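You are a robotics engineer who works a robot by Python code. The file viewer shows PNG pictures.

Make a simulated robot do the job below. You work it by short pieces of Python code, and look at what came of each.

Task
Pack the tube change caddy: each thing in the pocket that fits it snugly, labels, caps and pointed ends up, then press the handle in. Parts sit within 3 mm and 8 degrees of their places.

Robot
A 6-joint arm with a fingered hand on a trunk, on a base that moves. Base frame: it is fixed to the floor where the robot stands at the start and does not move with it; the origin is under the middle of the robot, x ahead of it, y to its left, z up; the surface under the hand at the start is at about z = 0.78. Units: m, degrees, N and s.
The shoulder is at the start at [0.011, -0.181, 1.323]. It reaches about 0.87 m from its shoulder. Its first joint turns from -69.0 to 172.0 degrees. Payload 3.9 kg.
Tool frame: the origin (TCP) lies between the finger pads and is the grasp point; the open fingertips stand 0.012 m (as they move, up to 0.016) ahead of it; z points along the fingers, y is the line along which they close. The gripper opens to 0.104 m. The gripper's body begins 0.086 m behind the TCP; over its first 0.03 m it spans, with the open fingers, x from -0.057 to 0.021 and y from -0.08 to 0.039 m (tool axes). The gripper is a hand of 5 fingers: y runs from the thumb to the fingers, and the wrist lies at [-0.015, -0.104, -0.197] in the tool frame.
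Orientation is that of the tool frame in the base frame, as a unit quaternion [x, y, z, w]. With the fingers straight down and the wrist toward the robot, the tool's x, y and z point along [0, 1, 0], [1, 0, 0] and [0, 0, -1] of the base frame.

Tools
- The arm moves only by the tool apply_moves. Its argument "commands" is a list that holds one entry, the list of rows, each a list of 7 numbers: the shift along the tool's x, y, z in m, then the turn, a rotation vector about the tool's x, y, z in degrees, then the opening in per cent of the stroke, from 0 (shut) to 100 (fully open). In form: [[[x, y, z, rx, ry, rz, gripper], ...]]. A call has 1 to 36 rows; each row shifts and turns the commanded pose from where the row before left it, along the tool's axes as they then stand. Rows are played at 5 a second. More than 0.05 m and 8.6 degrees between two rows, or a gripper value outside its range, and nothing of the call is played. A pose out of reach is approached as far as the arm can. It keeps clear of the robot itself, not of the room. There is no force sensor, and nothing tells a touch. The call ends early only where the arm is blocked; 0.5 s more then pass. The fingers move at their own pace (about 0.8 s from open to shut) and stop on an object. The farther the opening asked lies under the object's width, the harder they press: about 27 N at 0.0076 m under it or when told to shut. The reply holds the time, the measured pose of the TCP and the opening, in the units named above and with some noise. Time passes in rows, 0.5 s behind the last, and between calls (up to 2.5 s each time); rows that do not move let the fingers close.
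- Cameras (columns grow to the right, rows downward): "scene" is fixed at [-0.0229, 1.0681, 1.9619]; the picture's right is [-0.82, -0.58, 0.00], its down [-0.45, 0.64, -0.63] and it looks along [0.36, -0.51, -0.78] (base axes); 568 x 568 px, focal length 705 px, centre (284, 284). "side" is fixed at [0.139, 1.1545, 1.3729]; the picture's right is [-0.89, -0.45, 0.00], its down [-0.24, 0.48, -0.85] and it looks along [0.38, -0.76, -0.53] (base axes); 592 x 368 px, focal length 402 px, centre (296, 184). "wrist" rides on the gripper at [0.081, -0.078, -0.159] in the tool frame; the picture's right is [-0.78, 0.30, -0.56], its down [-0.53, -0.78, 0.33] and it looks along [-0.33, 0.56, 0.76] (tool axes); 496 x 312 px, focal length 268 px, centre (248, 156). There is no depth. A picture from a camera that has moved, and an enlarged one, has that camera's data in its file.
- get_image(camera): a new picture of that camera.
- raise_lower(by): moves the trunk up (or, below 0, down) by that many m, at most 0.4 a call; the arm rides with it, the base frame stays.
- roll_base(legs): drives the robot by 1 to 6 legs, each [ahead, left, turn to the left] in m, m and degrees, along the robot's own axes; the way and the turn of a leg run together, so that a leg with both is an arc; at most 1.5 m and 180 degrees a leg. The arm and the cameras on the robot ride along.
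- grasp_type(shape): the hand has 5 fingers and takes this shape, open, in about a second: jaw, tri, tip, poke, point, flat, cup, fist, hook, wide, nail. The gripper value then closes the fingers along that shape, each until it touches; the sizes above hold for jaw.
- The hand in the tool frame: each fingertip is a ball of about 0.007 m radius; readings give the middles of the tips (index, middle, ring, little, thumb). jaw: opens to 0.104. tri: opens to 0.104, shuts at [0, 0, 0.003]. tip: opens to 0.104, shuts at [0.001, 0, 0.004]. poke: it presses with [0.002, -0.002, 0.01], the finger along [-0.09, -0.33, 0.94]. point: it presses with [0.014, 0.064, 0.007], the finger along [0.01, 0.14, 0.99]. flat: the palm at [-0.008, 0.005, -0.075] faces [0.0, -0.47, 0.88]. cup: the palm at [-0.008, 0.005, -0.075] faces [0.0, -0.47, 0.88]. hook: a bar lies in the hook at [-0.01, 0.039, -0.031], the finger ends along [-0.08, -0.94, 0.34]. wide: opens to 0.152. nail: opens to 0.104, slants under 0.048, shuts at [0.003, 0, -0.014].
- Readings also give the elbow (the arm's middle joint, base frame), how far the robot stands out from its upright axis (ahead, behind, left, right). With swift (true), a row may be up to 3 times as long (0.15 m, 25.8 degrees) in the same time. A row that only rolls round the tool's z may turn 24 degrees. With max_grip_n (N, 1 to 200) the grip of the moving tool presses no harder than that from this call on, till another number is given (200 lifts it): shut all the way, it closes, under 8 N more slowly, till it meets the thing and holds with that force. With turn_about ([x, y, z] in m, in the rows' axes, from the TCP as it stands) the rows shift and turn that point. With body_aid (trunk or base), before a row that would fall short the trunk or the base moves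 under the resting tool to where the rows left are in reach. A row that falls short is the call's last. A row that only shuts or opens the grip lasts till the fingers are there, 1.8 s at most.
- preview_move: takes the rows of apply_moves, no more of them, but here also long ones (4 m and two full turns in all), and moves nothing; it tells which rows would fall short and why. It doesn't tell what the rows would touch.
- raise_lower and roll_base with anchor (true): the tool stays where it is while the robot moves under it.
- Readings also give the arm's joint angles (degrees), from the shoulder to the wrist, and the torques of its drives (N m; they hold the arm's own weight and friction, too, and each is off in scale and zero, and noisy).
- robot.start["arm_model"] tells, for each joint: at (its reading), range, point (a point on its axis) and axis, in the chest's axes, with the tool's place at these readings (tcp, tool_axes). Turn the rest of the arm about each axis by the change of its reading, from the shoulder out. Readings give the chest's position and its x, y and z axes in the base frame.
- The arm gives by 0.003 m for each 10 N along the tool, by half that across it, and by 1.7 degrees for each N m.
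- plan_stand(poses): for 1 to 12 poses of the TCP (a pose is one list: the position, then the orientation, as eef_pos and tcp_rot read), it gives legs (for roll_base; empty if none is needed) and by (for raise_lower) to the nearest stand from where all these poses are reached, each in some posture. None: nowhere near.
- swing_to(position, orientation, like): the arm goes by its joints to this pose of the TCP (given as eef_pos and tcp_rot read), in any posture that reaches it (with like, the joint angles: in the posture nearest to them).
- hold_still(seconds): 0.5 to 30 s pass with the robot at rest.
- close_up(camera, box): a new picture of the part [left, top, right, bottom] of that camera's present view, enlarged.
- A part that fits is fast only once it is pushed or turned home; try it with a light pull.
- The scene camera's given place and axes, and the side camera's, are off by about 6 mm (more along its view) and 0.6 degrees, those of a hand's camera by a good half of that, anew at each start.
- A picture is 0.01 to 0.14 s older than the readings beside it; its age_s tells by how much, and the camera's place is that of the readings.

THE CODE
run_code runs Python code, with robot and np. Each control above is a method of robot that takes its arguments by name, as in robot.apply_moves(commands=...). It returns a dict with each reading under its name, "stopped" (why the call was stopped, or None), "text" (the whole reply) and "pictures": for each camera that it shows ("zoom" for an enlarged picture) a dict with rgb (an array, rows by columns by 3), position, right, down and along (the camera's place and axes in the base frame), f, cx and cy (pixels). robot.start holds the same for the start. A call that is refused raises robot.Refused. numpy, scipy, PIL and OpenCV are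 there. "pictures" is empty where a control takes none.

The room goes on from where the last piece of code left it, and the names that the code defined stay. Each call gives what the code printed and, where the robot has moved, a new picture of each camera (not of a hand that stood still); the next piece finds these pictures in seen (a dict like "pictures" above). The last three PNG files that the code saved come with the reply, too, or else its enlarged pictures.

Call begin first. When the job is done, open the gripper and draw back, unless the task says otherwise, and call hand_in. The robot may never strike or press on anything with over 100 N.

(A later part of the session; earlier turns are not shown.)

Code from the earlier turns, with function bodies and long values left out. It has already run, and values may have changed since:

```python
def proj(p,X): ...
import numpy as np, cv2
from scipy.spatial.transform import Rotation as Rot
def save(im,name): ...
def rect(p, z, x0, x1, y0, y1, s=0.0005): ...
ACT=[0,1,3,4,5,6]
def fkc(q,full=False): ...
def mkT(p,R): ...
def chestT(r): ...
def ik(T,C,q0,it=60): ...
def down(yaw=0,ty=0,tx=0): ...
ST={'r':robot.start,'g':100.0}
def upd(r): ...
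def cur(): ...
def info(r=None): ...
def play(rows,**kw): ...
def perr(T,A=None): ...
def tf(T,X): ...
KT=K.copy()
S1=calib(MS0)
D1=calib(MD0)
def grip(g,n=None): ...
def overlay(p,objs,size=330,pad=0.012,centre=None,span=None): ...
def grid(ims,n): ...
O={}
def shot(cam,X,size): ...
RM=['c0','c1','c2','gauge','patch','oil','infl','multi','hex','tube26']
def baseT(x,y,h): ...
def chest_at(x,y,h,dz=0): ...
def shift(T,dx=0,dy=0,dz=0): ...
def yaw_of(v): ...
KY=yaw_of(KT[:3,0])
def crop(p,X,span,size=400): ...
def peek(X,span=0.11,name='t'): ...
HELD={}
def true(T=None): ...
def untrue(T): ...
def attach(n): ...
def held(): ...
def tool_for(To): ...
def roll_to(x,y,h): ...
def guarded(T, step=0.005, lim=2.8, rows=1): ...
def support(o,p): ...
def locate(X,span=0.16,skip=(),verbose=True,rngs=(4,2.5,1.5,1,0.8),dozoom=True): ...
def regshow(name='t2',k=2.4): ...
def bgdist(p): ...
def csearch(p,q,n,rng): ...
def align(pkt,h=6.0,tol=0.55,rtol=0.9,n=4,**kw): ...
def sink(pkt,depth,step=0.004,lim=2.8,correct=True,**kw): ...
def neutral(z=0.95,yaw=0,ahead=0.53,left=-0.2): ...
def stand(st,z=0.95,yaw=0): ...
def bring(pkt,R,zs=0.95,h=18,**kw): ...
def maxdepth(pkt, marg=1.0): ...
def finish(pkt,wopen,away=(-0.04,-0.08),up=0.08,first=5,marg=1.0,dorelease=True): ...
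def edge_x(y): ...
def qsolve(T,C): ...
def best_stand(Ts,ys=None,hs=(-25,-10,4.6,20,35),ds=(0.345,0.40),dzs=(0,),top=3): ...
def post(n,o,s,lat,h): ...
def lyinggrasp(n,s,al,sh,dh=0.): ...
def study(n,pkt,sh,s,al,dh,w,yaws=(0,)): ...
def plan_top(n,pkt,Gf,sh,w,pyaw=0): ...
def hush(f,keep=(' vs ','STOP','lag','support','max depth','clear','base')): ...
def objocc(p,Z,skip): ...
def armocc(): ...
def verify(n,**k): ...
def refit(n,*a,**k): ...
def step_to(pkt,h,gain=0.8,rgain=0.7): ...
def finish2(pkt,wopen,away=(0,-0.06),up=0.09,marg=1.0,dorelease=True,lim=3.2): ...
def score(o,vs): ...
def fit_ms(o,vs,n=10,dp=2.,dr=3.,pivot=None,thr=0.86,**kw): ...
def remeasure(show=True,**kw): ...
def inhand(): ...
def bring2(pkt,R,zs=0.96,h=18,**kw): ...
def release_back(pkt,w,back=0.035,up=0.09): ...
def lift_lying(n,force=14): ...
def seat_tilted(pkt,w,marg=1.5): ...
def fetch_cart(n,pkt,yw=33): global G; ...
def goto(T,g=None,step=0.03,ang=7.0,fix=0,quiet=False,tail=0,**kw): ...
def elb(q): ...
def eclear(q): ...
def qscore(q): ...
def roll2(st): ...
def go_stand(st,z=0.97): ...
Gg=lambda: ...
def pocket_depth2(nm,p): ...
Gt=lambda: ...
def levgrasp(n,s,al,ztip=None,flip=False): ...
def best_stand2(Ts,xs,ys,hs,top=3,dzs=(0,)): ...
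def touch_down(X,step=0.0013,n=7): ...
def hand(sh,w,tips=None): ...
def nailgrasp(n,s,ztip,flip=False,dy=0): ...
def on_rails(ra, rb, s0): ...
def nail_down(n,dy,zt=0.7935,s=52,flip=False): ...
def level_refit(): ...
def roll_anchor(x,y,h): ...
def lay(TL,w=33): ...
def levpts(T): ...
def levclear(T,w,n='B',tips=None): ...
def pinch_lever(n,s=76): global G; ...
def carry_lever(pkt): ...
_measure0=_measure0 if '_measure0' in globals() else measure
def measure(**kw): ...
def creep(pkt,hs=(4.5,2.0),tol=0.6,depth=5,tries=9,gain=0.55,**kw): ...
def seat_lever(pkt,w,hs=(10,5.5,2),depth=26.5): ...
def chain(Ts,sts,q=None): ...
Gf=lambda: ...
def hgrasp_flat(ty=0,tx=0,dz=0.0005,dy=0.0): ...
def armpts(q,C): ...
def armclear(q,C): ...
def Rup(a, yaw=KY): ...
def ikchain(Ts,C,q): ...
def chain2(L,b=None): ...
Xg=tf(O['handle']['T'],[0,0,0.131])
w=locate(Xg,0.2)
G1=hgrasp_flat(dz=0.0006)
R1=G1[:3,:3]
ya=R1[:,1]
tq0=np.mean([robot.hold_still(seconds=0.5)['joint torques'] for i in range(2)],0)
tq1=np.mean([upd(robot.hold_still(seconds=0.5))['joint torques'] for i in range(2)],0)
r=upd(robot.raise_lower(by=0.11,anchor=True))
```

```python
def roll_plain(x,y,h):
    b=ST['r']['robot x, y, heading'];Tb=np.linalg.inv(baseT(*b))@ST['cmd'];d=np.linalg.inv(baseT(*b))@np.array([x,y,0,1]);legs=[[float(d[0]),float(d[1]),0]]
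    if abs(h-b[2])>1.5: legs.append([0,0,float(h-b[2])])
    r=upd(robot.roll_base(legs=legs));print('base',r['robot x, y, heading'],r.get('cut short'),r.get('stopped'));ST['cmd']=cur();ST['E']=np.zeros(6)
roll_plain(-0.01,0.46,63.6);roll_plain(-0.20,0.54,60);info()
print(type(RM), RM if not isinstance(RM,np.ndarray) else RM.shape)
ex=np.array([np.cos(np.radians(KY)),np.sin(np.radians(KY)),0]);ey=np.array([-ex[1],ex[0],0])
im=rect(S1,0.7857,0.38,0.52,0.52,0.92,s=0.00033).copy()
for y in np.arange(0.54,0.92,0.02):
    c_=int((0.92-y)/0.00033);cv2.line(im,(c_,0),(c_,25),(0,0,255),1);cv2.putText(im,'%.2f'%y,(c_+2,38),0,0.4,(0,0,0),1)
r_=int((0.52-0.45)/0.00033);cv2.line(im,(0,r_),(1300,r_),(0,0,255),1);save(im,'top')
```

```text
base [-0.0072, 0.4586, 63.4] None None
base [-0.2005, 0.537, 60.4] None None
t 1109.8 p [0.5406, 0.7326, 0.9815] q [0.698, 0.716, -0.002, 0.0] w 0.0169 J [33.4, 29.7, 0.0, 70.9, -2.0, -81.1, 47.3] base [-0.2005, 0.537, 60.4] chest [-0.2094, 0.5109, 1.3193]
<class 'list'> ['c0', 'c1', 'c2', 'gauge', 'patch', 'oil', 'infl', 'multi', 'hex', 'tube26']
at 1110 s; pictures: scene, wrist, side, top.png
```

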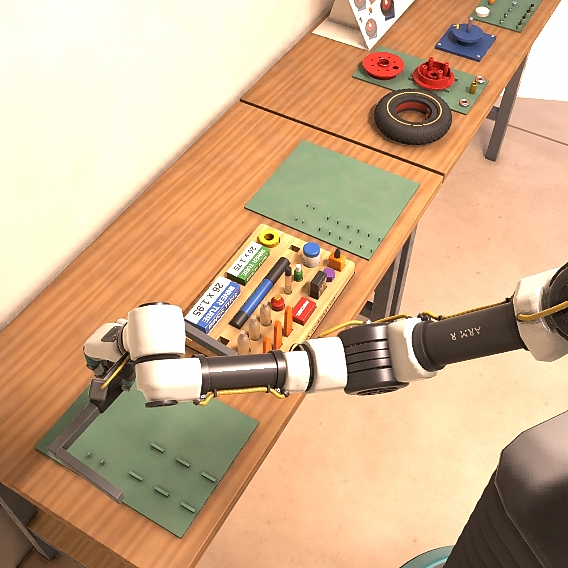

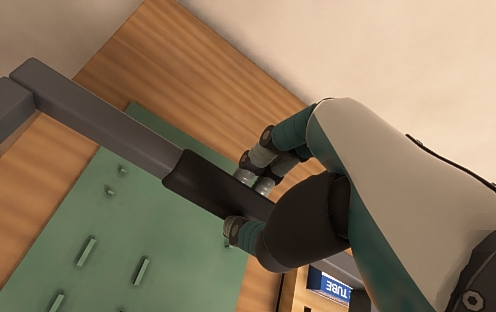

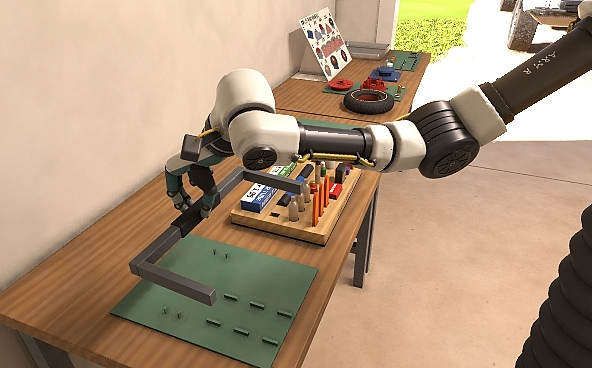

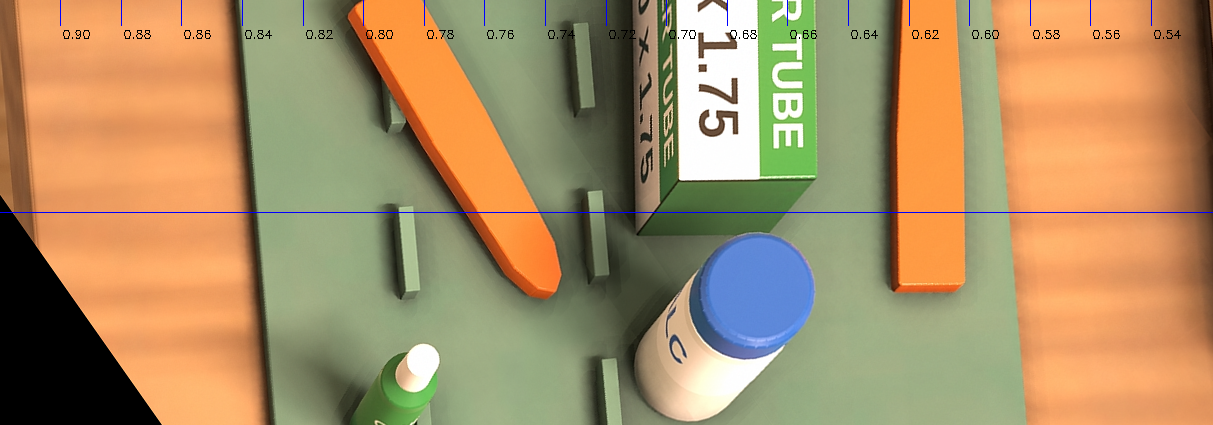

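```python
r=upd(robot.raise_lower(by=-0.025));ST['cmd']=cur()
r=upd(robot.raise_lower(by=-0.075,anchor=True));print(r.get('cut short'));info();ST['cmd']=cur()
ZT=0.780
TS=mkT([0.447,0.7103,ZT],np.column_stack([-ex,-ey,[0,0,1]]))
T2=TS@np.linalg.inv(HELD['rel']);print(np.round(T2,3))
Ts=[mkT([0.54+(T2[0,3]-0.54)*a/90,0.725+(T2[1,3]-0.725)*a/90,0.955],Rup(a)) for a in np.arange(0,91,7.5)]+[T2]
Q=ikchain(Ts,chestT(ST['r']),np.array(ST['r']['joint angles'],float));print(np.round(Q[:,ACT]).astype(int).tolist(),[round(eclear(q),3) for q in Q])
for T in Ts[:7:2]: goto(T,quiet=True,ang=5)
info()
```

```text
None
t 1112.7 p [0.5406, 0.7317, 0.9579] q [0.698, 0.716, -0.001, 0.0] w 0.0169 J [38.9, 33.4, 0.0, 80.0, 1.3, -92.7, 44.7] base [-0.2005, 0.537, 60.4] chest [-0.2027, 0.5221, 1.2204]
[[-0.105 -0.005  0.994  0.441]
 [ 0.994  0.006  0.105  0.71 ]
 [-0.006  1.     0.005  0.912]
 [ 0.     0.     0.     1.   ]]
[[36, 36, 82, 6, -91, 44], [29, 36, 90, 0, -88, 48], [24, 35, 95, -7, -83, 51], [19, 33, 98, -15, -79, 55], [14, 31, 100, -25, -73, 59], [10, 29, 100, -35, -68, 65], [6, 27, 99, -47, -63, 73], [4, 26, 97, -59, -59, 82], [1, 26, 93, -72, -57, 93], [0, 25, 90, -84, -58, 103], [0, 25, 85, -95, -60, 113], [0, 25, 81, -106, -64, 121], [1, 24, 75, -114, -70, 129], [3, 23, 66, -120, -73, 137]] [np.float64(0.45), np.float64(0.436), np.float64(0.421), np.float64(0.404), np.float64(0.387), np.float64(0.37), np.float64(0.356), np.float64(0.345), np.float64(0.338), np.float64(0.335), np.float64(0.333), np.float64(0.332), np.float64(0.332), np.float64(0.326)]
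t 1116.5 p [0.4907, 0.7187, 0.9539] q [0.626, 0.68, 0.282, 0.258] w 0.0169 J [7.1, 26.5, 0.0, 98.7, -47.3, -62.6, 71.9] base [-0.2005, 0.537, 60.4] chest [-0.2042, 0.5216, 1.2203]
at 1117 s; pictures: scene, wrist, side
```

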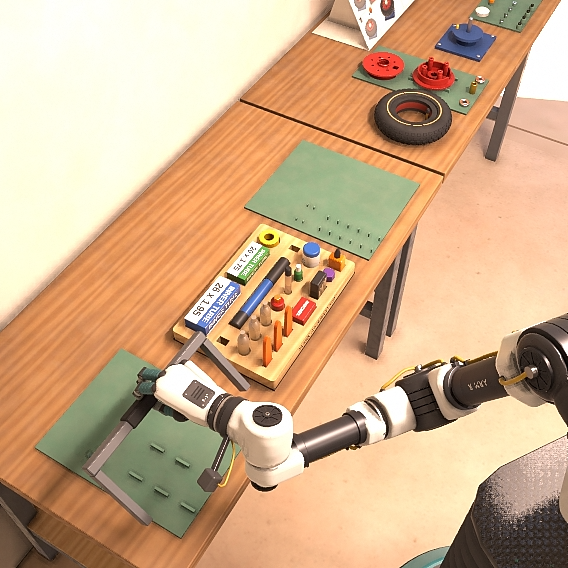

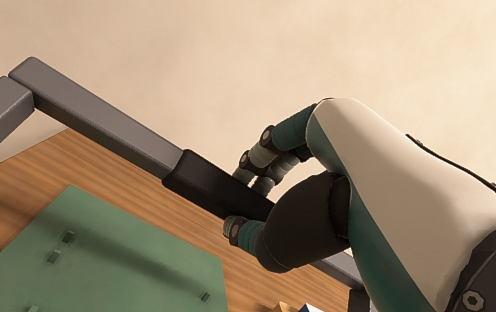

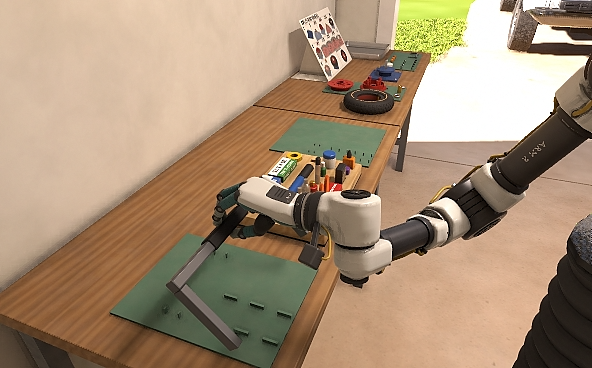

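```python
for T in Ts[8:13:2]: goto(T,quiet=True,ang=5)
goto(shift(T2,dz=0.043),quiet=True,tail=1);info()
o=measure(span=0.32,wspan=0.25,sp=(4,4,4,4,4,4),rngs=(6,4,3,2,1.3,1,0.8));print(np.round(HELD['rel'],4));print(perr(TS,o['T']))
q=np.array(ST['r']['joint angles'],float);P=armpts(q,chestT(ST['r']));print(np.round(P,3));a5=P[4]-P[3];a7=P[5]-P[4];a6=np.cross(a5,a7);print(a6/np.linalg.norm(a6))
p=shot('side',[0.3,0.7,0.85],0.35);p2_=shot('scene',[0.3,0.7,0.85],0.35);save(np.hstack([crop(p,[0.3,0.7,0.85],0.35,560),crop(p2_,[0.3,0.7,0.85],0.35,560)]),'wr')
```

```text
t 1121.4 p [0.443, 0.7105, 0.9537] q [0.471, 0.528, 0.525, 0.473] w 0.017 J [0.7, 25.0, 0.0, 75.5, -114.9, -68.8, 129.7] base [-0.2005, 0.537, 60.4] chest [-0.2043, 0.5215, 1.2203]
E [ 1.1   0.01 -0.93  0.19  0.35  0.21] read-cmd [ 1.6  0.  -1.3] (0, None)
handle dx [ 1.5  1.5  0.6  0.9 -0.3 -0.1] p [449.3 713.8 822.7]  res [(855, 0.12), (424, 0.29), (357, 0.15)]
[[ 0.0263 -0.9994 -0.0218  0.0029]
 [-0.0021 -0.0219  0.9998 -0.1314]
 [-0.9997 -0.0262 -0.0027  0.0072]
 [ 0.      0.      0.      1.    ]]
(array([ -2.3085,  -3.5383, -42.691 ]), array([-1.1189, -0.0229, -0.0744]))
[[-0.091  0.503  1.219]
 [-0.03   0.469  1.219]
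 [ 0.1    0.416  0.919]
 [ 0.162  0.478  0.867]
 [ 0.246  0.676  0.851]
 [ 0.289  0.681  0.884]]
[ 0.5974 -0.3149 -0.7375]
at 1121 s; pictures: scene, wrist, side, t.png, wr.png
```

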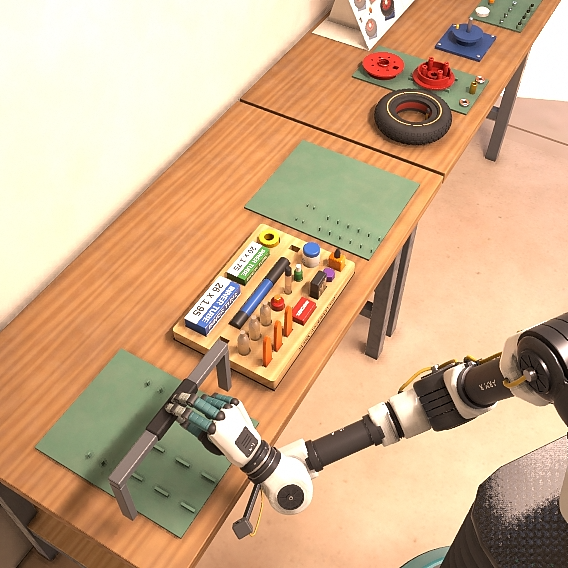

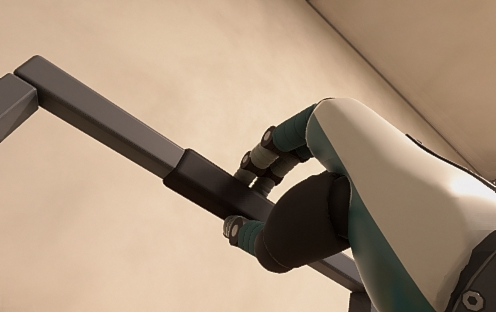

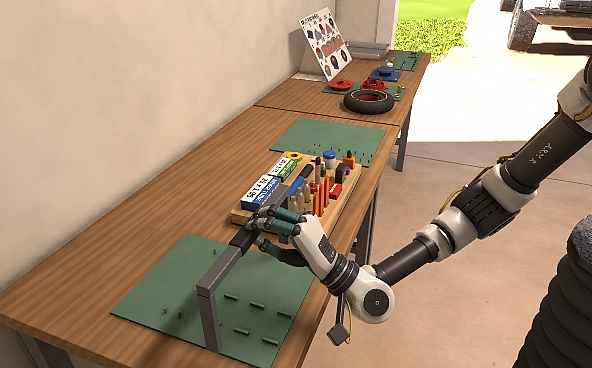

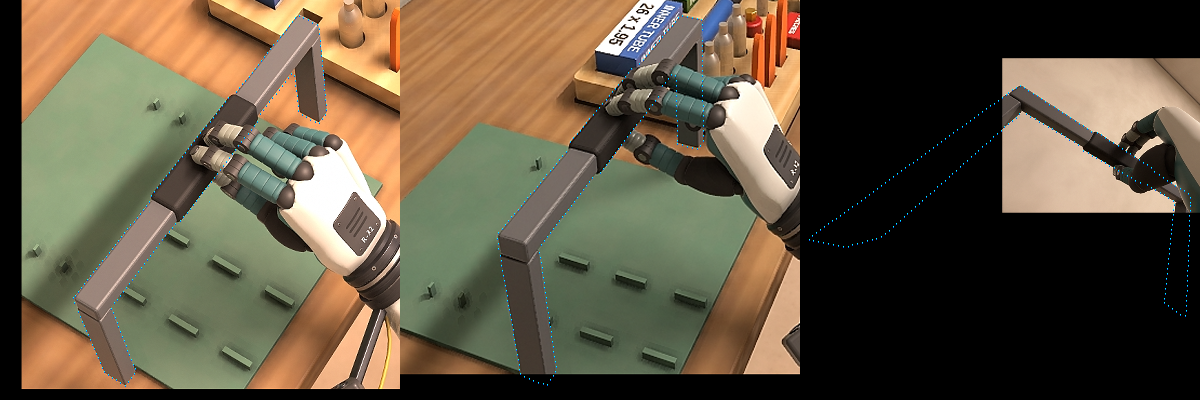

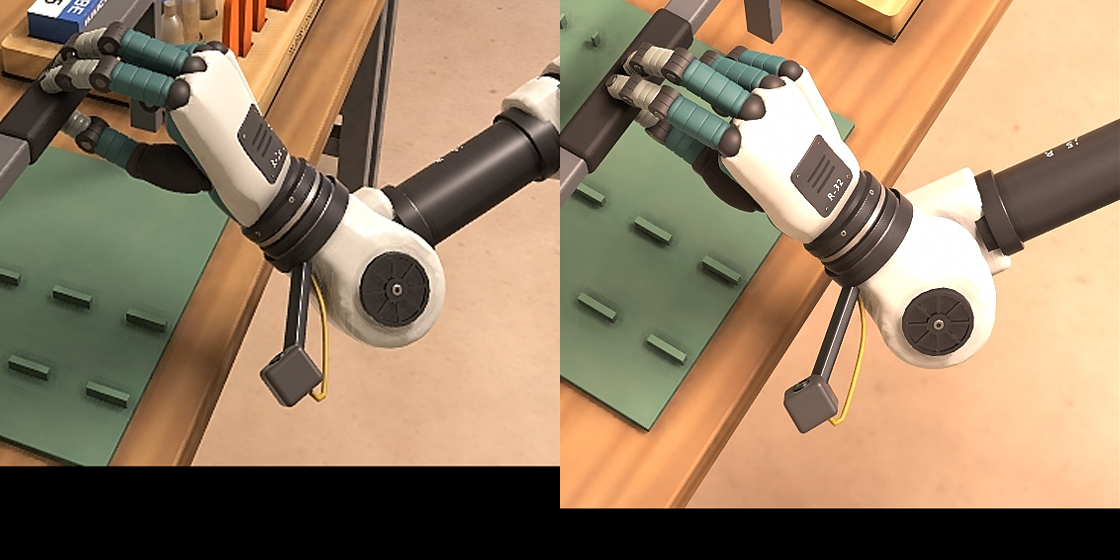

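```python
def wristgeo(q,C):
    P=armpts(q,C);q2=np.array(q,float);q2[5]+=1;Ra=fkc(np.array(q,float))[:3,:3] if not isinstance(fkc(np.array(q,float)),tuple) else None
    Rb=fkc(q2)[:3,:3];a6=C[:3,:3]@Rot.from_matrix(Rb@Ra.T).as_rotvec();a6/=np.linalg.norm(a6);return P[4],a6
def housing(q,C,lo=-0.125,hi=0.045,r=0.041):
    w,a=wristgeo(q,C);u=np.cross(a,[0,0,1]);u/=np.linalg.norm(u);v=np.cross(a,u);th=np.linspace(0,2*np.pi,40)
    return np.vstack([w+a*s+r*(np.outer(np.cos(th),u)+np.outer(np.sin(th),v)) for s in np.linspace(lo,hi,12)])
def edgeclear(X):
    dx=np.maximum(edge_x(X[:,1])-X[:,0],0);dz=np.maximum(np.maximum(X[:,2]-0.78,0.74-X[:,2]),0);return round(np.hypot(dx,dz).min()*1000,1)
C=chestT(ST['r']);w_,a6=wristgeo(q,C);print(w_,a6)
H_=housing(q,C);print('now',edgeclear(H_))
for dx in (0,-0.015,-0.03,-0.045):
    q2,e=ik(shift(T2,dx=dx),C,q);print(dx,e<1e-3,np.round(q2),edgeclear(housing(q2,C)))
ims=[]
for c in ('side','scene'):
    p=shot(c,[0.28,0.66,0.82],0.3);im=p['rgb'].copy()
    for u,v in proj(p,np.vstack([H_[:40],H_[-40:]])): cv2.circle(im,(int(u),int(v)),1,(0,255,255),-1)
    ims.append(cv2.resize(im,None,fx=500/im.shape[0],fy=500/im.shape[0]))
save(np.hstack(ims),'wr')
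```

```text
[0.2458 0.6758 0.8508] [-0.5308  0.589   0.6094]
now 0.0
0 True [   3.   23.    0.   65. -120.  -73.  137.] 0.0
-0.015 True [   1.   22.    0.   68. -120.  -73.  136.] 12.4
-0.03 True [  -0.   20.    0.   70. -121.  -73.  134.] 26.4
-0.045 True [  -2.   19.    0.   73. -121.  -74.  133.] 40.5
at 1121 s; pictures: wr.png
```

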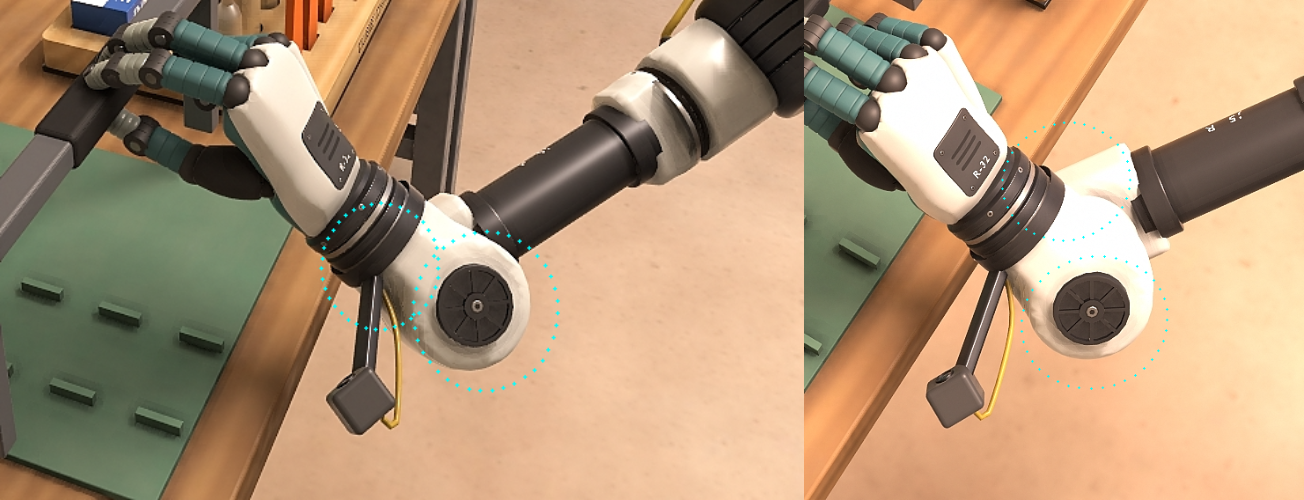

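```python
TS=mkT(np.array([0.447,0.7103,ZT])-0.025*ex,np.column_stack([-ex,-ey,[0,0,1]]))
def hmeas(sp=(2,2,2,1.5,1.5,1.5),rngs=(3,2,1.3,1,0.8),**k): return _measure0(span=0.36,wspan=0.25,sp=sp,rngs=rngs,**k)
def feet(T,T0):
    return np.round(tf(np.linalg.inv(T0)@T,[[0,-0.14,0],[0,0.14,0]])*1000,1).tolist(),np.round(perr(T0,T)[1],2).tolist()
goto(tool_for(shift(TS,dz=0.043)),quiet=True,step=0.008,tail=1)
goto(tool_for(shift(TS,dz=0.02)),quiet=True,step=0.008,tail=1);o=hmeas();print(feet(o['T'],TS))
goto(tool_for(shift(TS,dz=0.007)),quiet=True,step=0.005,tail=1);o=hmeas();print(feet(o['T'],TS));info()
print(edgeclear(housing(ST['r']['joint angles'],chestT(ST['r']))))
ims=[]
for y_ in (-0.14,0.14):
    X=tf(o['T'],[0,y_,0.005])
    for c in ('scene','side'): ims.append(overlay(shot(c,X,0.08),[o],size=300,centre=X,span=0.07))
save(grid(ims,4),'ft')
```

```text
E [ 1.41  0.02 -2.57  0.41 -0.13  0.29] read-cmd [ 1.5  0.  -3.3] (0, None)
handle dx [ 0.4 -1.8 -0.6 -2.2 -0.5  0. ] p [424.8 703.4 797.8]  res [(704, 0.18), (386, 0.18), (340, 0.16)]
([[-2.1, -134.8, 12.9], [-2.5, 145.0, 22.8]], [1.95, 0.97, -0.09])
E [ 0.92  0.25 -1.92 -0.11  0.13  0.05] read-cmd [ 0.2  0.6 -0.9] (0, None)
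handle dx [-0.  -0.9  0.1 -0.3 -0.1  0. ] p [421.1 705.8 787.8]  res [(755, 0.17), (389, 0.18), (348, 0.21)]
([[0.7, -137.6, 5.7], [1.7, 142.4, 9.8]], [0.86, -0.17, 0.21])
t 1124.7 p [0.4139, 0.7085, 0.9208] q [0.478, 0.527, 0.523, 0.469] w 0.0166 J [-1.0, 20.8, 0.0, 73.5, -118.7, -72.0, 132.2] base [-0.2005, 0.537, 60.4] chest [-0.2048, 0.5207, 1.2208]
27.6
at 1125 s; pictures: scene, wrist, side, t.png, ft.png
```

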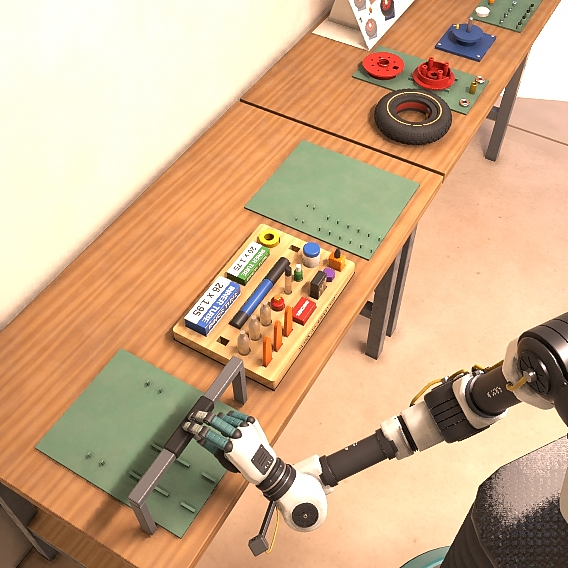

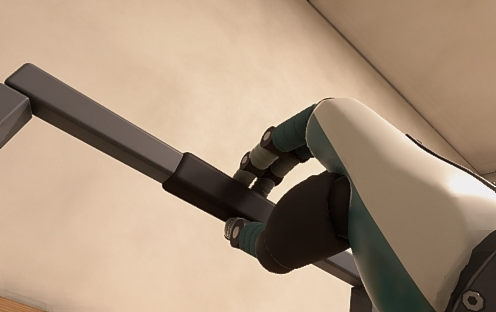

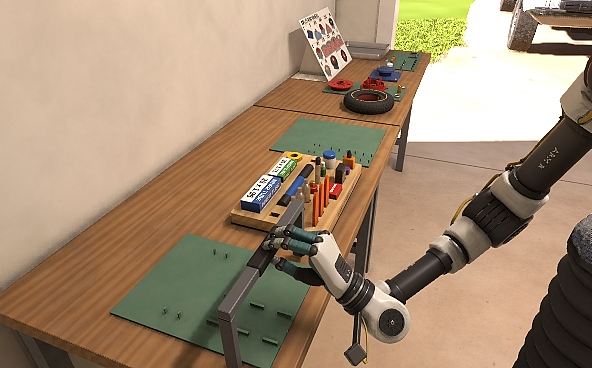

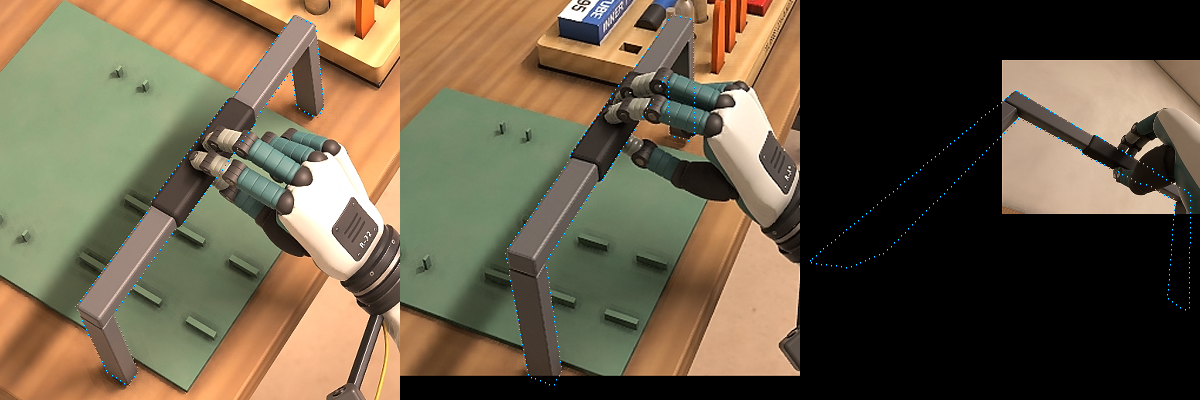

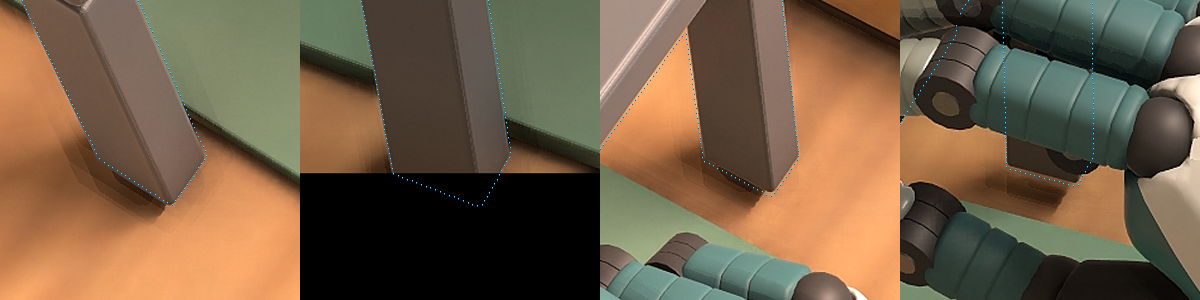

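```python
goto(tool_for(shift(TS,dz=0.003)),quiet=True,step=0.003,tail=1);o=hmeas();print(feet(o['T'],TS))
goto(tool_for(shift(TS,dz=-0.0003)),quiet=True,step=0.0015,tail=1);o=hmeas();print(feet(o['T'],TS));info()
ims=[]
for y_ in (-0.14,0.14):
    X=tf(o['T'],[0,y_,0.005])
    for c in ('scene','side'): ims.append(crop(shot(c,X,0.08),X,0.07,300))
save(grid(ims,4),'ft')
```

```text
E [ 0.42  0.56 -1.66 -0.03 -0.11 -0.17] read-cmd [-0.3  1.  -1.3] (0, None)
handle dx [ 0.1  0.5 -0.4 -1.  -0.4  1.2] p [423.  707.6 782.9]  res [(777, 0.17), (374, 0.2), (346, 0.18)]
([[1.6, -139.3, 0.6], [-3.3, 140.6, 5.3]], [0.89, 0.68, -1.0])
E [-0.82  0.6  -1.84  0.02 -0.1  -0.03] read-cmd [-2.7  0.7 -2.1] (0, None)
handle dx [ 0.2  0.8  0.4 -0.  -0.2 -0.2] p [421.3 709.2 779.9]  res [(771, 0.18), (381, 0.18), (342, 0.25)]
([[0.7, -141.0, -0.1], [0.8, 139.0, -0.1]], [-0.02, 0.14, 0.02])
t 1126.4 p [0.4123, 0.7077, 0.9117] q [0.491, 0.516, 0.527, 0.464] w 0.0161 J [0.3, 19.5, 0.0, 71.1, -118.9, -73.8, 133.9] base [-0.2005, 0.537, 60.4] chest [-0.2048, 0.5207, 1.2208]
at 1126 s; pictures: scene, wrist, side, t.png, ft.png
```

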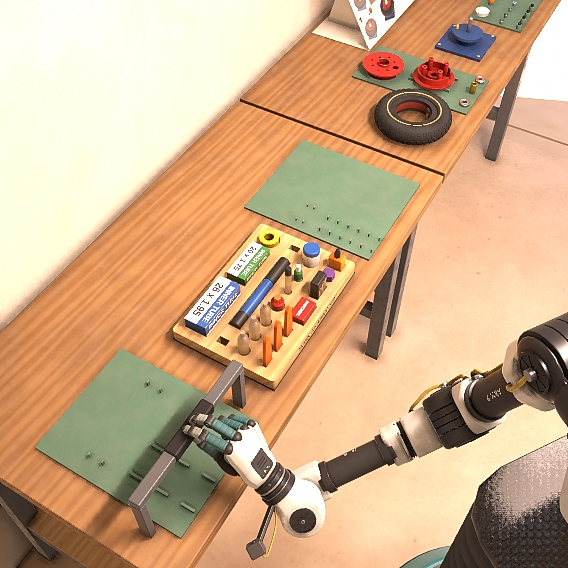

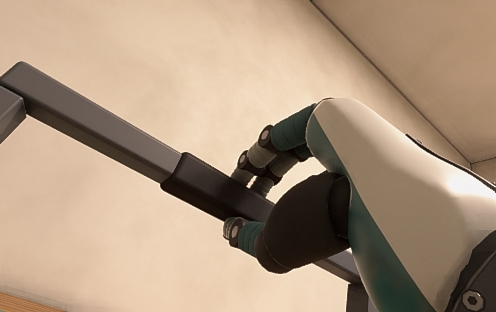

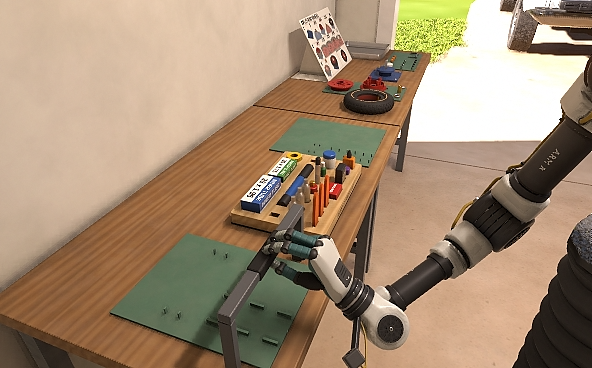

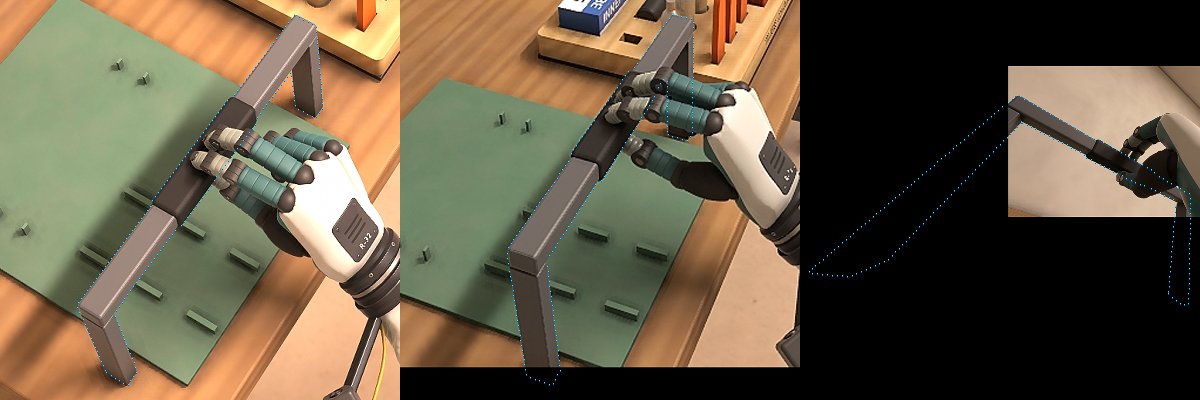

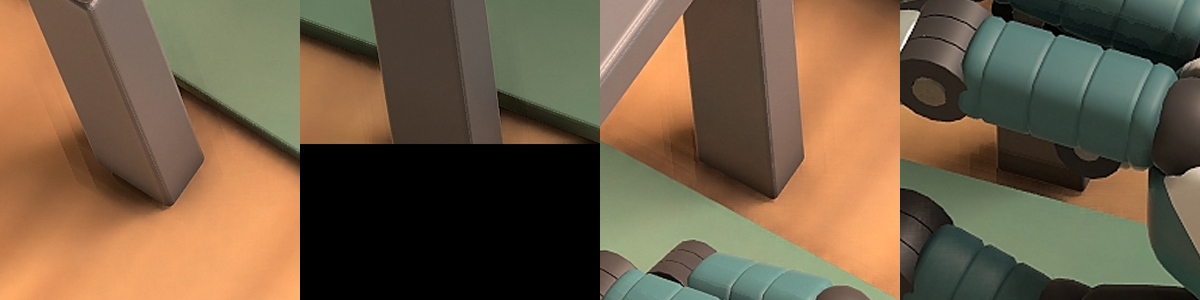

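```python
Tst=held()['T'].copy()
play([[0,0,0,0,0,0,g_/1.04] for g_ in (14,18,22,26,30,34,38,42)]+[[0,0,0,0,0,0,42/1.04]]*2);ST['g']=42/1.04;info()
HELD.clear();O['handle']['T']=Tst
upd(robot.hold_still(seconds=1))
refit('handle',None,sp=(3,3,1,2,2,2));print(feet(O['handle']['T'],TS))
print('tips in handle frame',np.round(tf(np.linalg.inv(O['handle']['T'])@true(),ST['r']['fingertips'])[[0,1,4]]*1000,1).tolist())
```

```text
t 1129.6 p [0.4156, 0.7076, 0.9115] q [0.491, 0.516, 0.527, 0.464] w 0.0402 J [0.2, 19.6, 0.0, 71.1, -118.8, -73.9, 133.9] base [-0.2005, 0.537, 60.4] chest [-0.2051, 0.5206, 1.2208]
handle dx [ 0.3  0.5  0.5 -0.1  0.2 -0. ] p [421.3 709.6 780.3]  res [(868, 0.14), (438, 0.19)]
support [(906, 0.95), (483, 0.88)]
([[0.6, -141.4, 0.2], [0.8, 138.6, 0.5]], [0.08, -0.02, 0.04])
tips in handle frame [[3.1, -6.0, 160.3], [2.9, 12.0, 159.2], [4.6, -0.2, 102.2]]
at 1131 s; pictures: scene, wrist, side, pre.png
```

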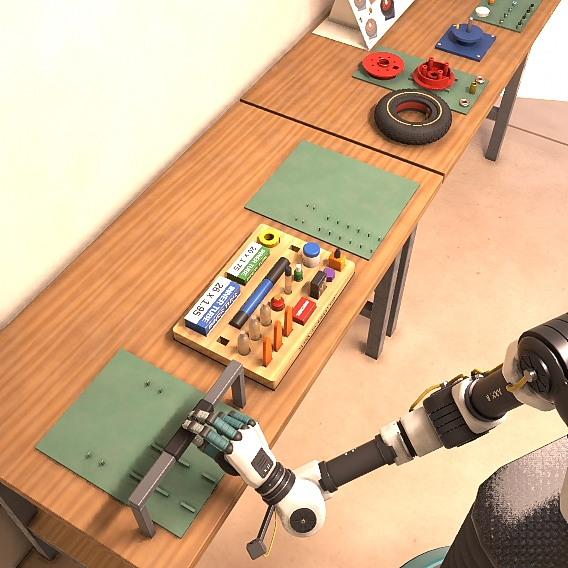

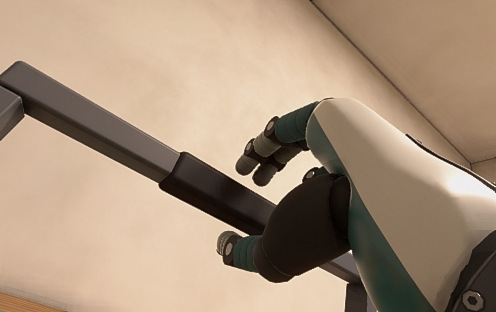

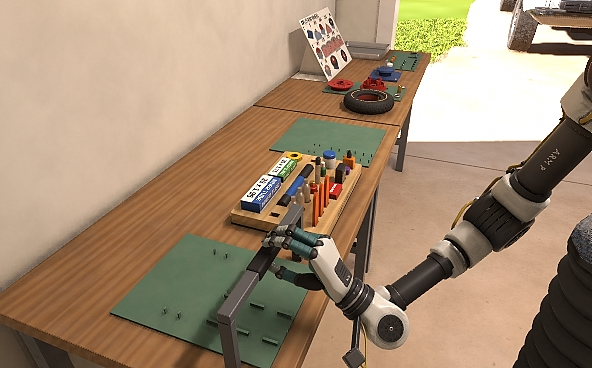

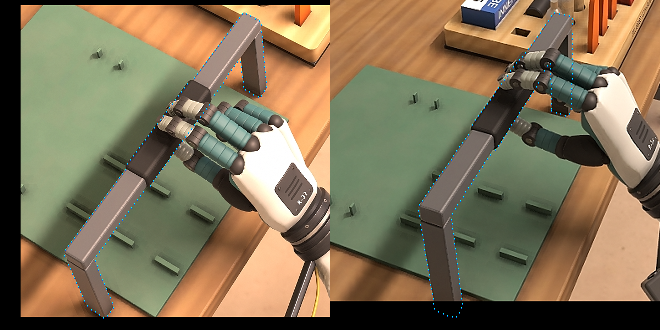

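```python
goto(shift(ST['cmd'],*(-0.055*ex)),quiet=True,step=0.007,tail=1)
bar=tf(O['handle']['T'],[0,0,0.131])
Ts=[mkT(bar-0.06*Rup(a)[:,2],Rup(a)) for a in np.arange(90,-1,-10)]
Q=ikchain(Ts,chestT(ST['r']),np.array(ST['r']['joint angles'],float));print(np.round(Q[:,ACT]).astype(int).tolist(),[edgeclear(housing(q,chestT(ST['r']))) for q in Q])
for T in Ts[:8]: goto(T,quiet=True,ang=6)
info()
def rayclear(cam,X,Sp):
    c=(S1 if cam=='scene' else D1)['position'];d=X-c;L=np.linalg.norm(d);d/=L;t=np.clip((Sp[:,:3]-c)@d,0,L);return round((np.linalg.norm(Sp[:,:3]-c-np.outer(t,d),axis=1)-Sp[:,3]).min()*1000)
def armsph(T,q,C,w=22):
    S_=hand('tri',w);A_=[np.column_stack([tf(T,S_[:,:3]),S_[:,3]])];w_,a=wristgeo(q,C);P=armpts(q,C)
    A_.append(np.array([[*(w_+a*s),0.04] for s in np.linspace(-0.07,0.0,5)]))
    for a_,b_,r_ in ((w_-a*0.062,P[3],0.035),(P[3],P[2],0.05),(P[2],P[1],0.05)): A_.append(np.array([[*(a_+(b_-a_)*s),r_] for s in np.linspace(0,1,10)]))
    return np.vstack(A_)
sL=tf(KT,[0.0162,0.1401,0]);sR=tf(KT,[0.0162,-0.1401,0]);barK=tf(KT,[0.0162,0,0.131])
res=[]
for yaw in (KY,KY+180):
  for ty in (0,15,30,-15,-30):
    R=down(yaw,ty);T=mkT(barK-R@np.array([0,0,0.004]),R);best=[]
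    for st in [(round(edge_x(y)-d,3),y,h) for y in (-0.1,0.05,0.2,0.35) for d in (0.35,0.45) for h in (20,45,70,95)]:
        C=chest_at(*st);q=qsolve(T,C)
        if q is None or qscore(q)<20: continue
        Sp=armsph(T,q,C);best.append((rayclear('scene',sR,Sp),rayclear('side',sR,Sp),rayclear('scene',sL,Sp),rayclear('side',sL,Sp),round(qscore(q)),st))
    best.sort(key=lambda a:-a[0]-a[4]*0.3);print(yaw,ty,best[:2])
```

```text
[[-5, 16, 77, -123, -75, 130], [-8, 15, 88, -112, -67, 119], [-9, 14, 98, -99, -61, 106], [-8, 13, 105, -83, -59, 90], [-5, 12, 112, -67, -62, 73], [0, 14, 117, -51, -71, 60], [6, 18, 119, -37, -83, 52], [11, 24, 119, -23, -94, 50], [17, 30, 117, -8, -103, 52], [22, 36, 112, 6, -109, 54]] [np.float64(76.5), np.float64(97.7), np.float64(117.6), np.float64(141.8), np.float64(171.3), np.float64(203.5), np.float64(233.8), np.float64(259.9), np.float64(282.5), np.float64(303.2)]
t 1139.9 p [0.4018, 0.7078, 0.9656] q [0.667, 0.725, 0.126, 0.116] w 0.0399 J [11.6, 23.6, 0.0, 119.4, -22.9, -94.4, 49.9] base [-0.2005, 0.537, 60.4] chest [-0.2055, 0.5214, 1.2199]
4.669685416733605 0 [(20, 49, 169, 180, 24, (-0.05, -0.1, 70))]
4.669685416733605 15 [(31, 49, 176, 182, 28, (-0.05, -0.1, 70)), (31, 49, 176, 182, 22, (-0.087, 0.35, 20))]
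4.669685416733605 30 [(28, 49, 178, 183, 36, (-0.05, -0.1, 70)), (28, 49, 178, 183, 30, (-0.074, 0.2, 45))]
4.669685416733605 -15 [(-14, 49, 117, 179, 22, (-0.05, -0.1, 70))]
4.669685416733605 -30 []
184.6696854167336 0 []
184.6696854167336 15 []
184.6696854167336 30 []
184.6696854167336 -15 []
184.6696854167336 -30 []
at 1140 s; pictures: scene, wrist, side
```

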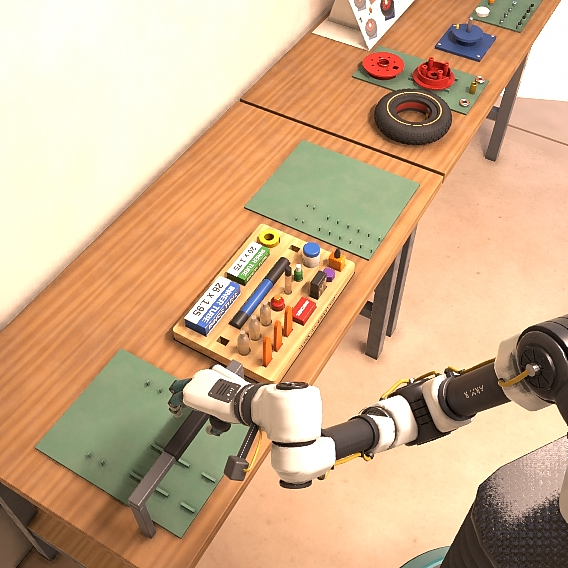

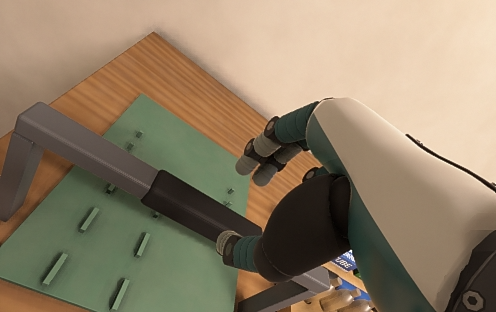

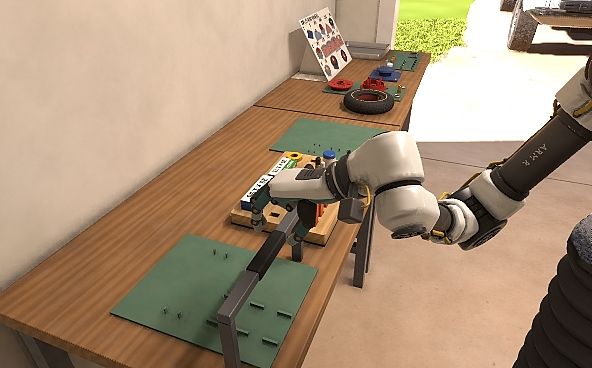

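```python
goto(shift(ST['cmd'],dz=0.015),quiet=True)
r=upd(robot.raise_lower(by=0.10,anchor=True));print(r.get('cut short'),r['trunk travel left (down, up)']);info();ST['cmd']=cur();ST['E']=np.zeros(6)
def hgrasp_top(ty=8,dz=0.0005):
    Th=O['handle']['T'];a=-Th[:3,0].copy();a[2]=0;R=down(yaw_of(a),ty);c=tf(Th,[0,0,0.1309+dz])
    return mkT(c-R@np.array([0.0002,-0.0004,0.0030]),R)
G3=hgrasp_top()
goto(shift(G3,dz=0.06),quiet=True,ang=5,tail=1);goto(shift(G3,dz=0.035),quiet=True,step=0.01,tail=1)
Xg=tf(O['handle']['T'],[0,0,0.1]);w=locate(Xg,0.3);refit('handle',w,sp=(3,3,0.5,0.5,0.5,2));print(feet(O['handle']['T'],TS));G3=hgrasp_top()
goto(untrue(shift(G3,dz=0.028)),quiet=True,tail=1);locate(Xg,0.3,dozoom=False)
tih=lambda:print('tips in handle frame',np.round(tf(np.linalg.inv(O['handle']['T'])@true(),ST['r']['fingertips'])[[0,1,4]]*1000,1).tolist())
tih();info()
```

```text
None [-0.422, 0.035]
t 1142.8 p [0.4016, 0.7065, 0.9782] q [0.666, 0.725, 0.127, 0.117] w 0.0399 J [3.3, 18.7, 0.0, 108.6, -28.6, -79.7, 56.9] base [-0.2005, 0.537, 60.4] chest [-0.2106, 0.5113, 1.3174]
E [-0.21  2.31  1.46 -0.06 -0.56 -0.47] read-cmd [-1.3  1.9  0.9] (570, 0.19)
handle dx [ 0.   0.  -0.1  0.1  0.1 -0. ] p [421.1 709.7 780.2]  res [(554, 0.12), (514, 0.14), (397, 0.15)]
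support [(562, 0.98), (523, 0.95), (403, 0.95)]
([[0.7, -141.5, 0.2], [0.9, 138.5, 0.2]], [0.01, -0.12, 0.04])
E [-0.53  2.36  2.33  0.04 -0.33 -0.41] read-cmd [-1.1  2.1  2.5] (593, 0.19)
tips in handle frame [[-28.4, -8.7, 160.5], [-28.0, 9.2, 158.0], [29.4, -0.3, 160.3]]
t 1146.5 p [0.421, 0.709, 0.9436] q [0.675, 0.735, 0.045, -0.053] w 0.0399 J [5.6, 32.7, 0.0, 104.3, 5.0, -83.5, 63.4] base [-0.2005, 0.537, 60.4] chest [-0.2095, 0.511, 1.3176]
at 1147 s; pictures: scene, wrist, side, pre.png
```

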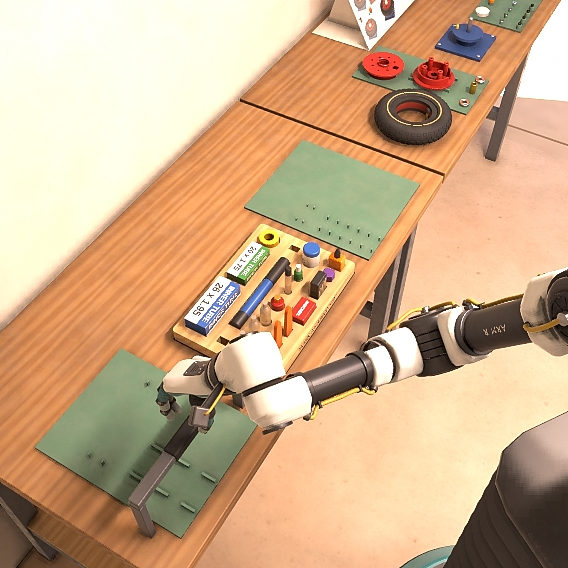

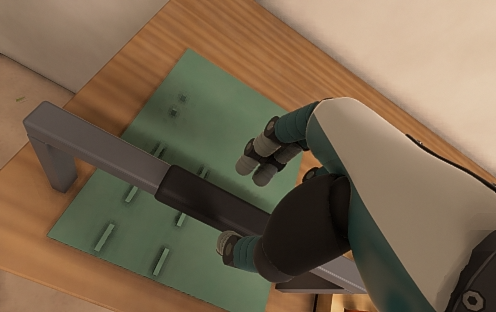

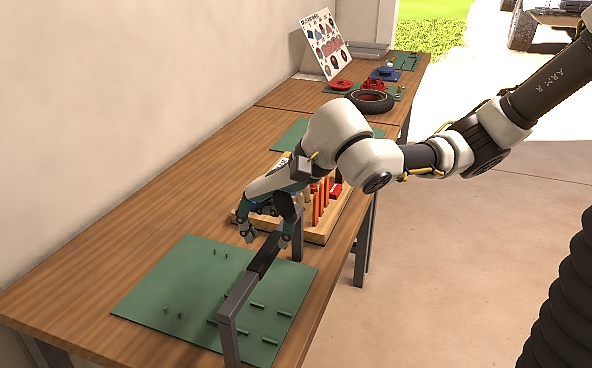

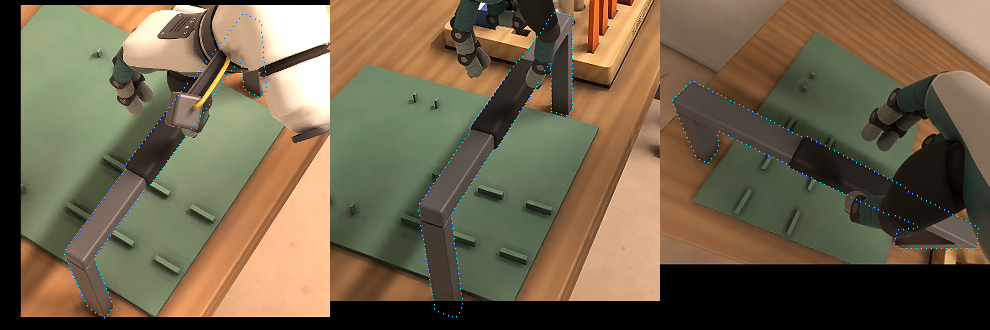

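```python
guarded(untrue(shift(G3,dz=0.003)));locate(Xg,0.3,dozoom=False);tih()
goto(untrue(G3),quiet=True,tail=1,step=0.002);locate(Xg,0.3,dozoom=False);tih()
play([[0,0,0,0,0,0,g_/1.04] for g_ in (38,34,30,26,22,18.2)]+[[0,0,0,0,0,0,18.2/1.04]]*4);ST['g']=18.2/1.04;info();tih();attach('handle')
o=hmeas();print(feet(o['T'],TS))
goto(shift(ST['cmd'],dz=0.016),quiet=True,step=0.004,tail=1);o=hmeas();print(feet(o['T'],TS));print(np.round(HELD['rel'],4),ST['r']['gripper_width'])
upd(robot.hold_still(seconds=3));o=hmeas();print(feet(o['T'],TS));print(np.round(HELD['rel'],4),ST['r']['gripper_width'])
```

```text
lag z [0.6, 1.4, 1.8, 0.9, 1.5, 0.8]
E [ 0.63  2.98  1.92  0.09 -0.11 -0.34] read-cmd [-0.9  2.3  1.7] (644, 0.16)
tips in handle frame [[-30.0, -9.1, 134.3], [-29.6, 8.7, 131.7], [27.8, -0.7, 134.0]]
E [ 0.53  2.87  2.11  0.05 -0.56 -0.27] read-cmd [-0.9  2.3  1.9] (657, 0.16)
tips in handle frame [[-28.7, -8.5, 132.1], [-28.3, 9.4, 129.7], [29.1, -0.1, 131.2]]
t 1153.5 p [0.4204, 0.7084, 0.9146] q [0.675, 0.734, 0.048, -0.049] w 0.0227 J [4.4, 30.1, 0.0, 100.6, 1.7, -78.6, 63.1] base [-0.2005, 0.537, 60.4] chest [-0.2097, 0.5113, 1.3176]
tips in handle frame [[-19.9, -7.8, 132.2], [-19.7, 9.1, 130.2], [16.6, 0.3, 132.4]]
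E [ 1.07  2.62  0.61  0.07 -0.41 -0.1 ] read-cmd [-0.8  2.2  2. ] (147, 0.2)
handle dx [ 1.  -0.1 -0.2  0.2  0.8 -0.3] p [420.9 709.7 778.5]  res [(429, 0.16), (395, 0.28), (478, 0.26)]
([[0.6, -141.6, -0.8], [1.4, 138.4, -2.2]], [-0.2, -1.07, 0.16])
E [ 0.12  2.77  1.01  0.11 -0.37 -0.18] read-cmd [-1.4  2.9  2.8] (168, 0.21)
handle dx [-0.2  0.3 -0.1 -0.2 -0.2  1.1] p [419.9 709.9 794.8]  res [(429, 0.17), (410, 0.27), (491, 0.28)]
([[4.0, -141.8, 15.2], [-0.0, 138.1, 14.5]], [-0.06, -0.96, -0.83])
[[-0.0094 -0.9906  0.1368 -0.0177]
 [-0.9997  0.0124  0.0212 -0.0019]
 [-0.0227 -0.1366 -0.9904  0.1336]
 [ 0.      0.      0.      1.    ]] 0.0227
E [ 0.13  2.79  1.01  0.11 -0.38 -0.14] read-cmd [-1.3  2.9  2.7] (161, 0.2)
handle dx [ 0.2 -0.3  0.2 -0.4 -0.3 -1. ] p [420.7 709.  795. ]  res [(431, 0.17), (400, 0.26), (484, 0.29)]
([[1.1, -140.8, 14.3], [1.5, 139.2, 15.7]], [0.34, -0.63, 0.09])
[[ 0.0066 -0.9896  0.144  -0.0187]
 [-0.9999 -0.0044  0.0161 -0.0013]
 [-0.0153 -0.1441 -0.9894  0.1334]
 [ 0.      0.      0.      1.    ]] 0.0232
at 1158 s; pictures: scene, wrist, side, t.png
```

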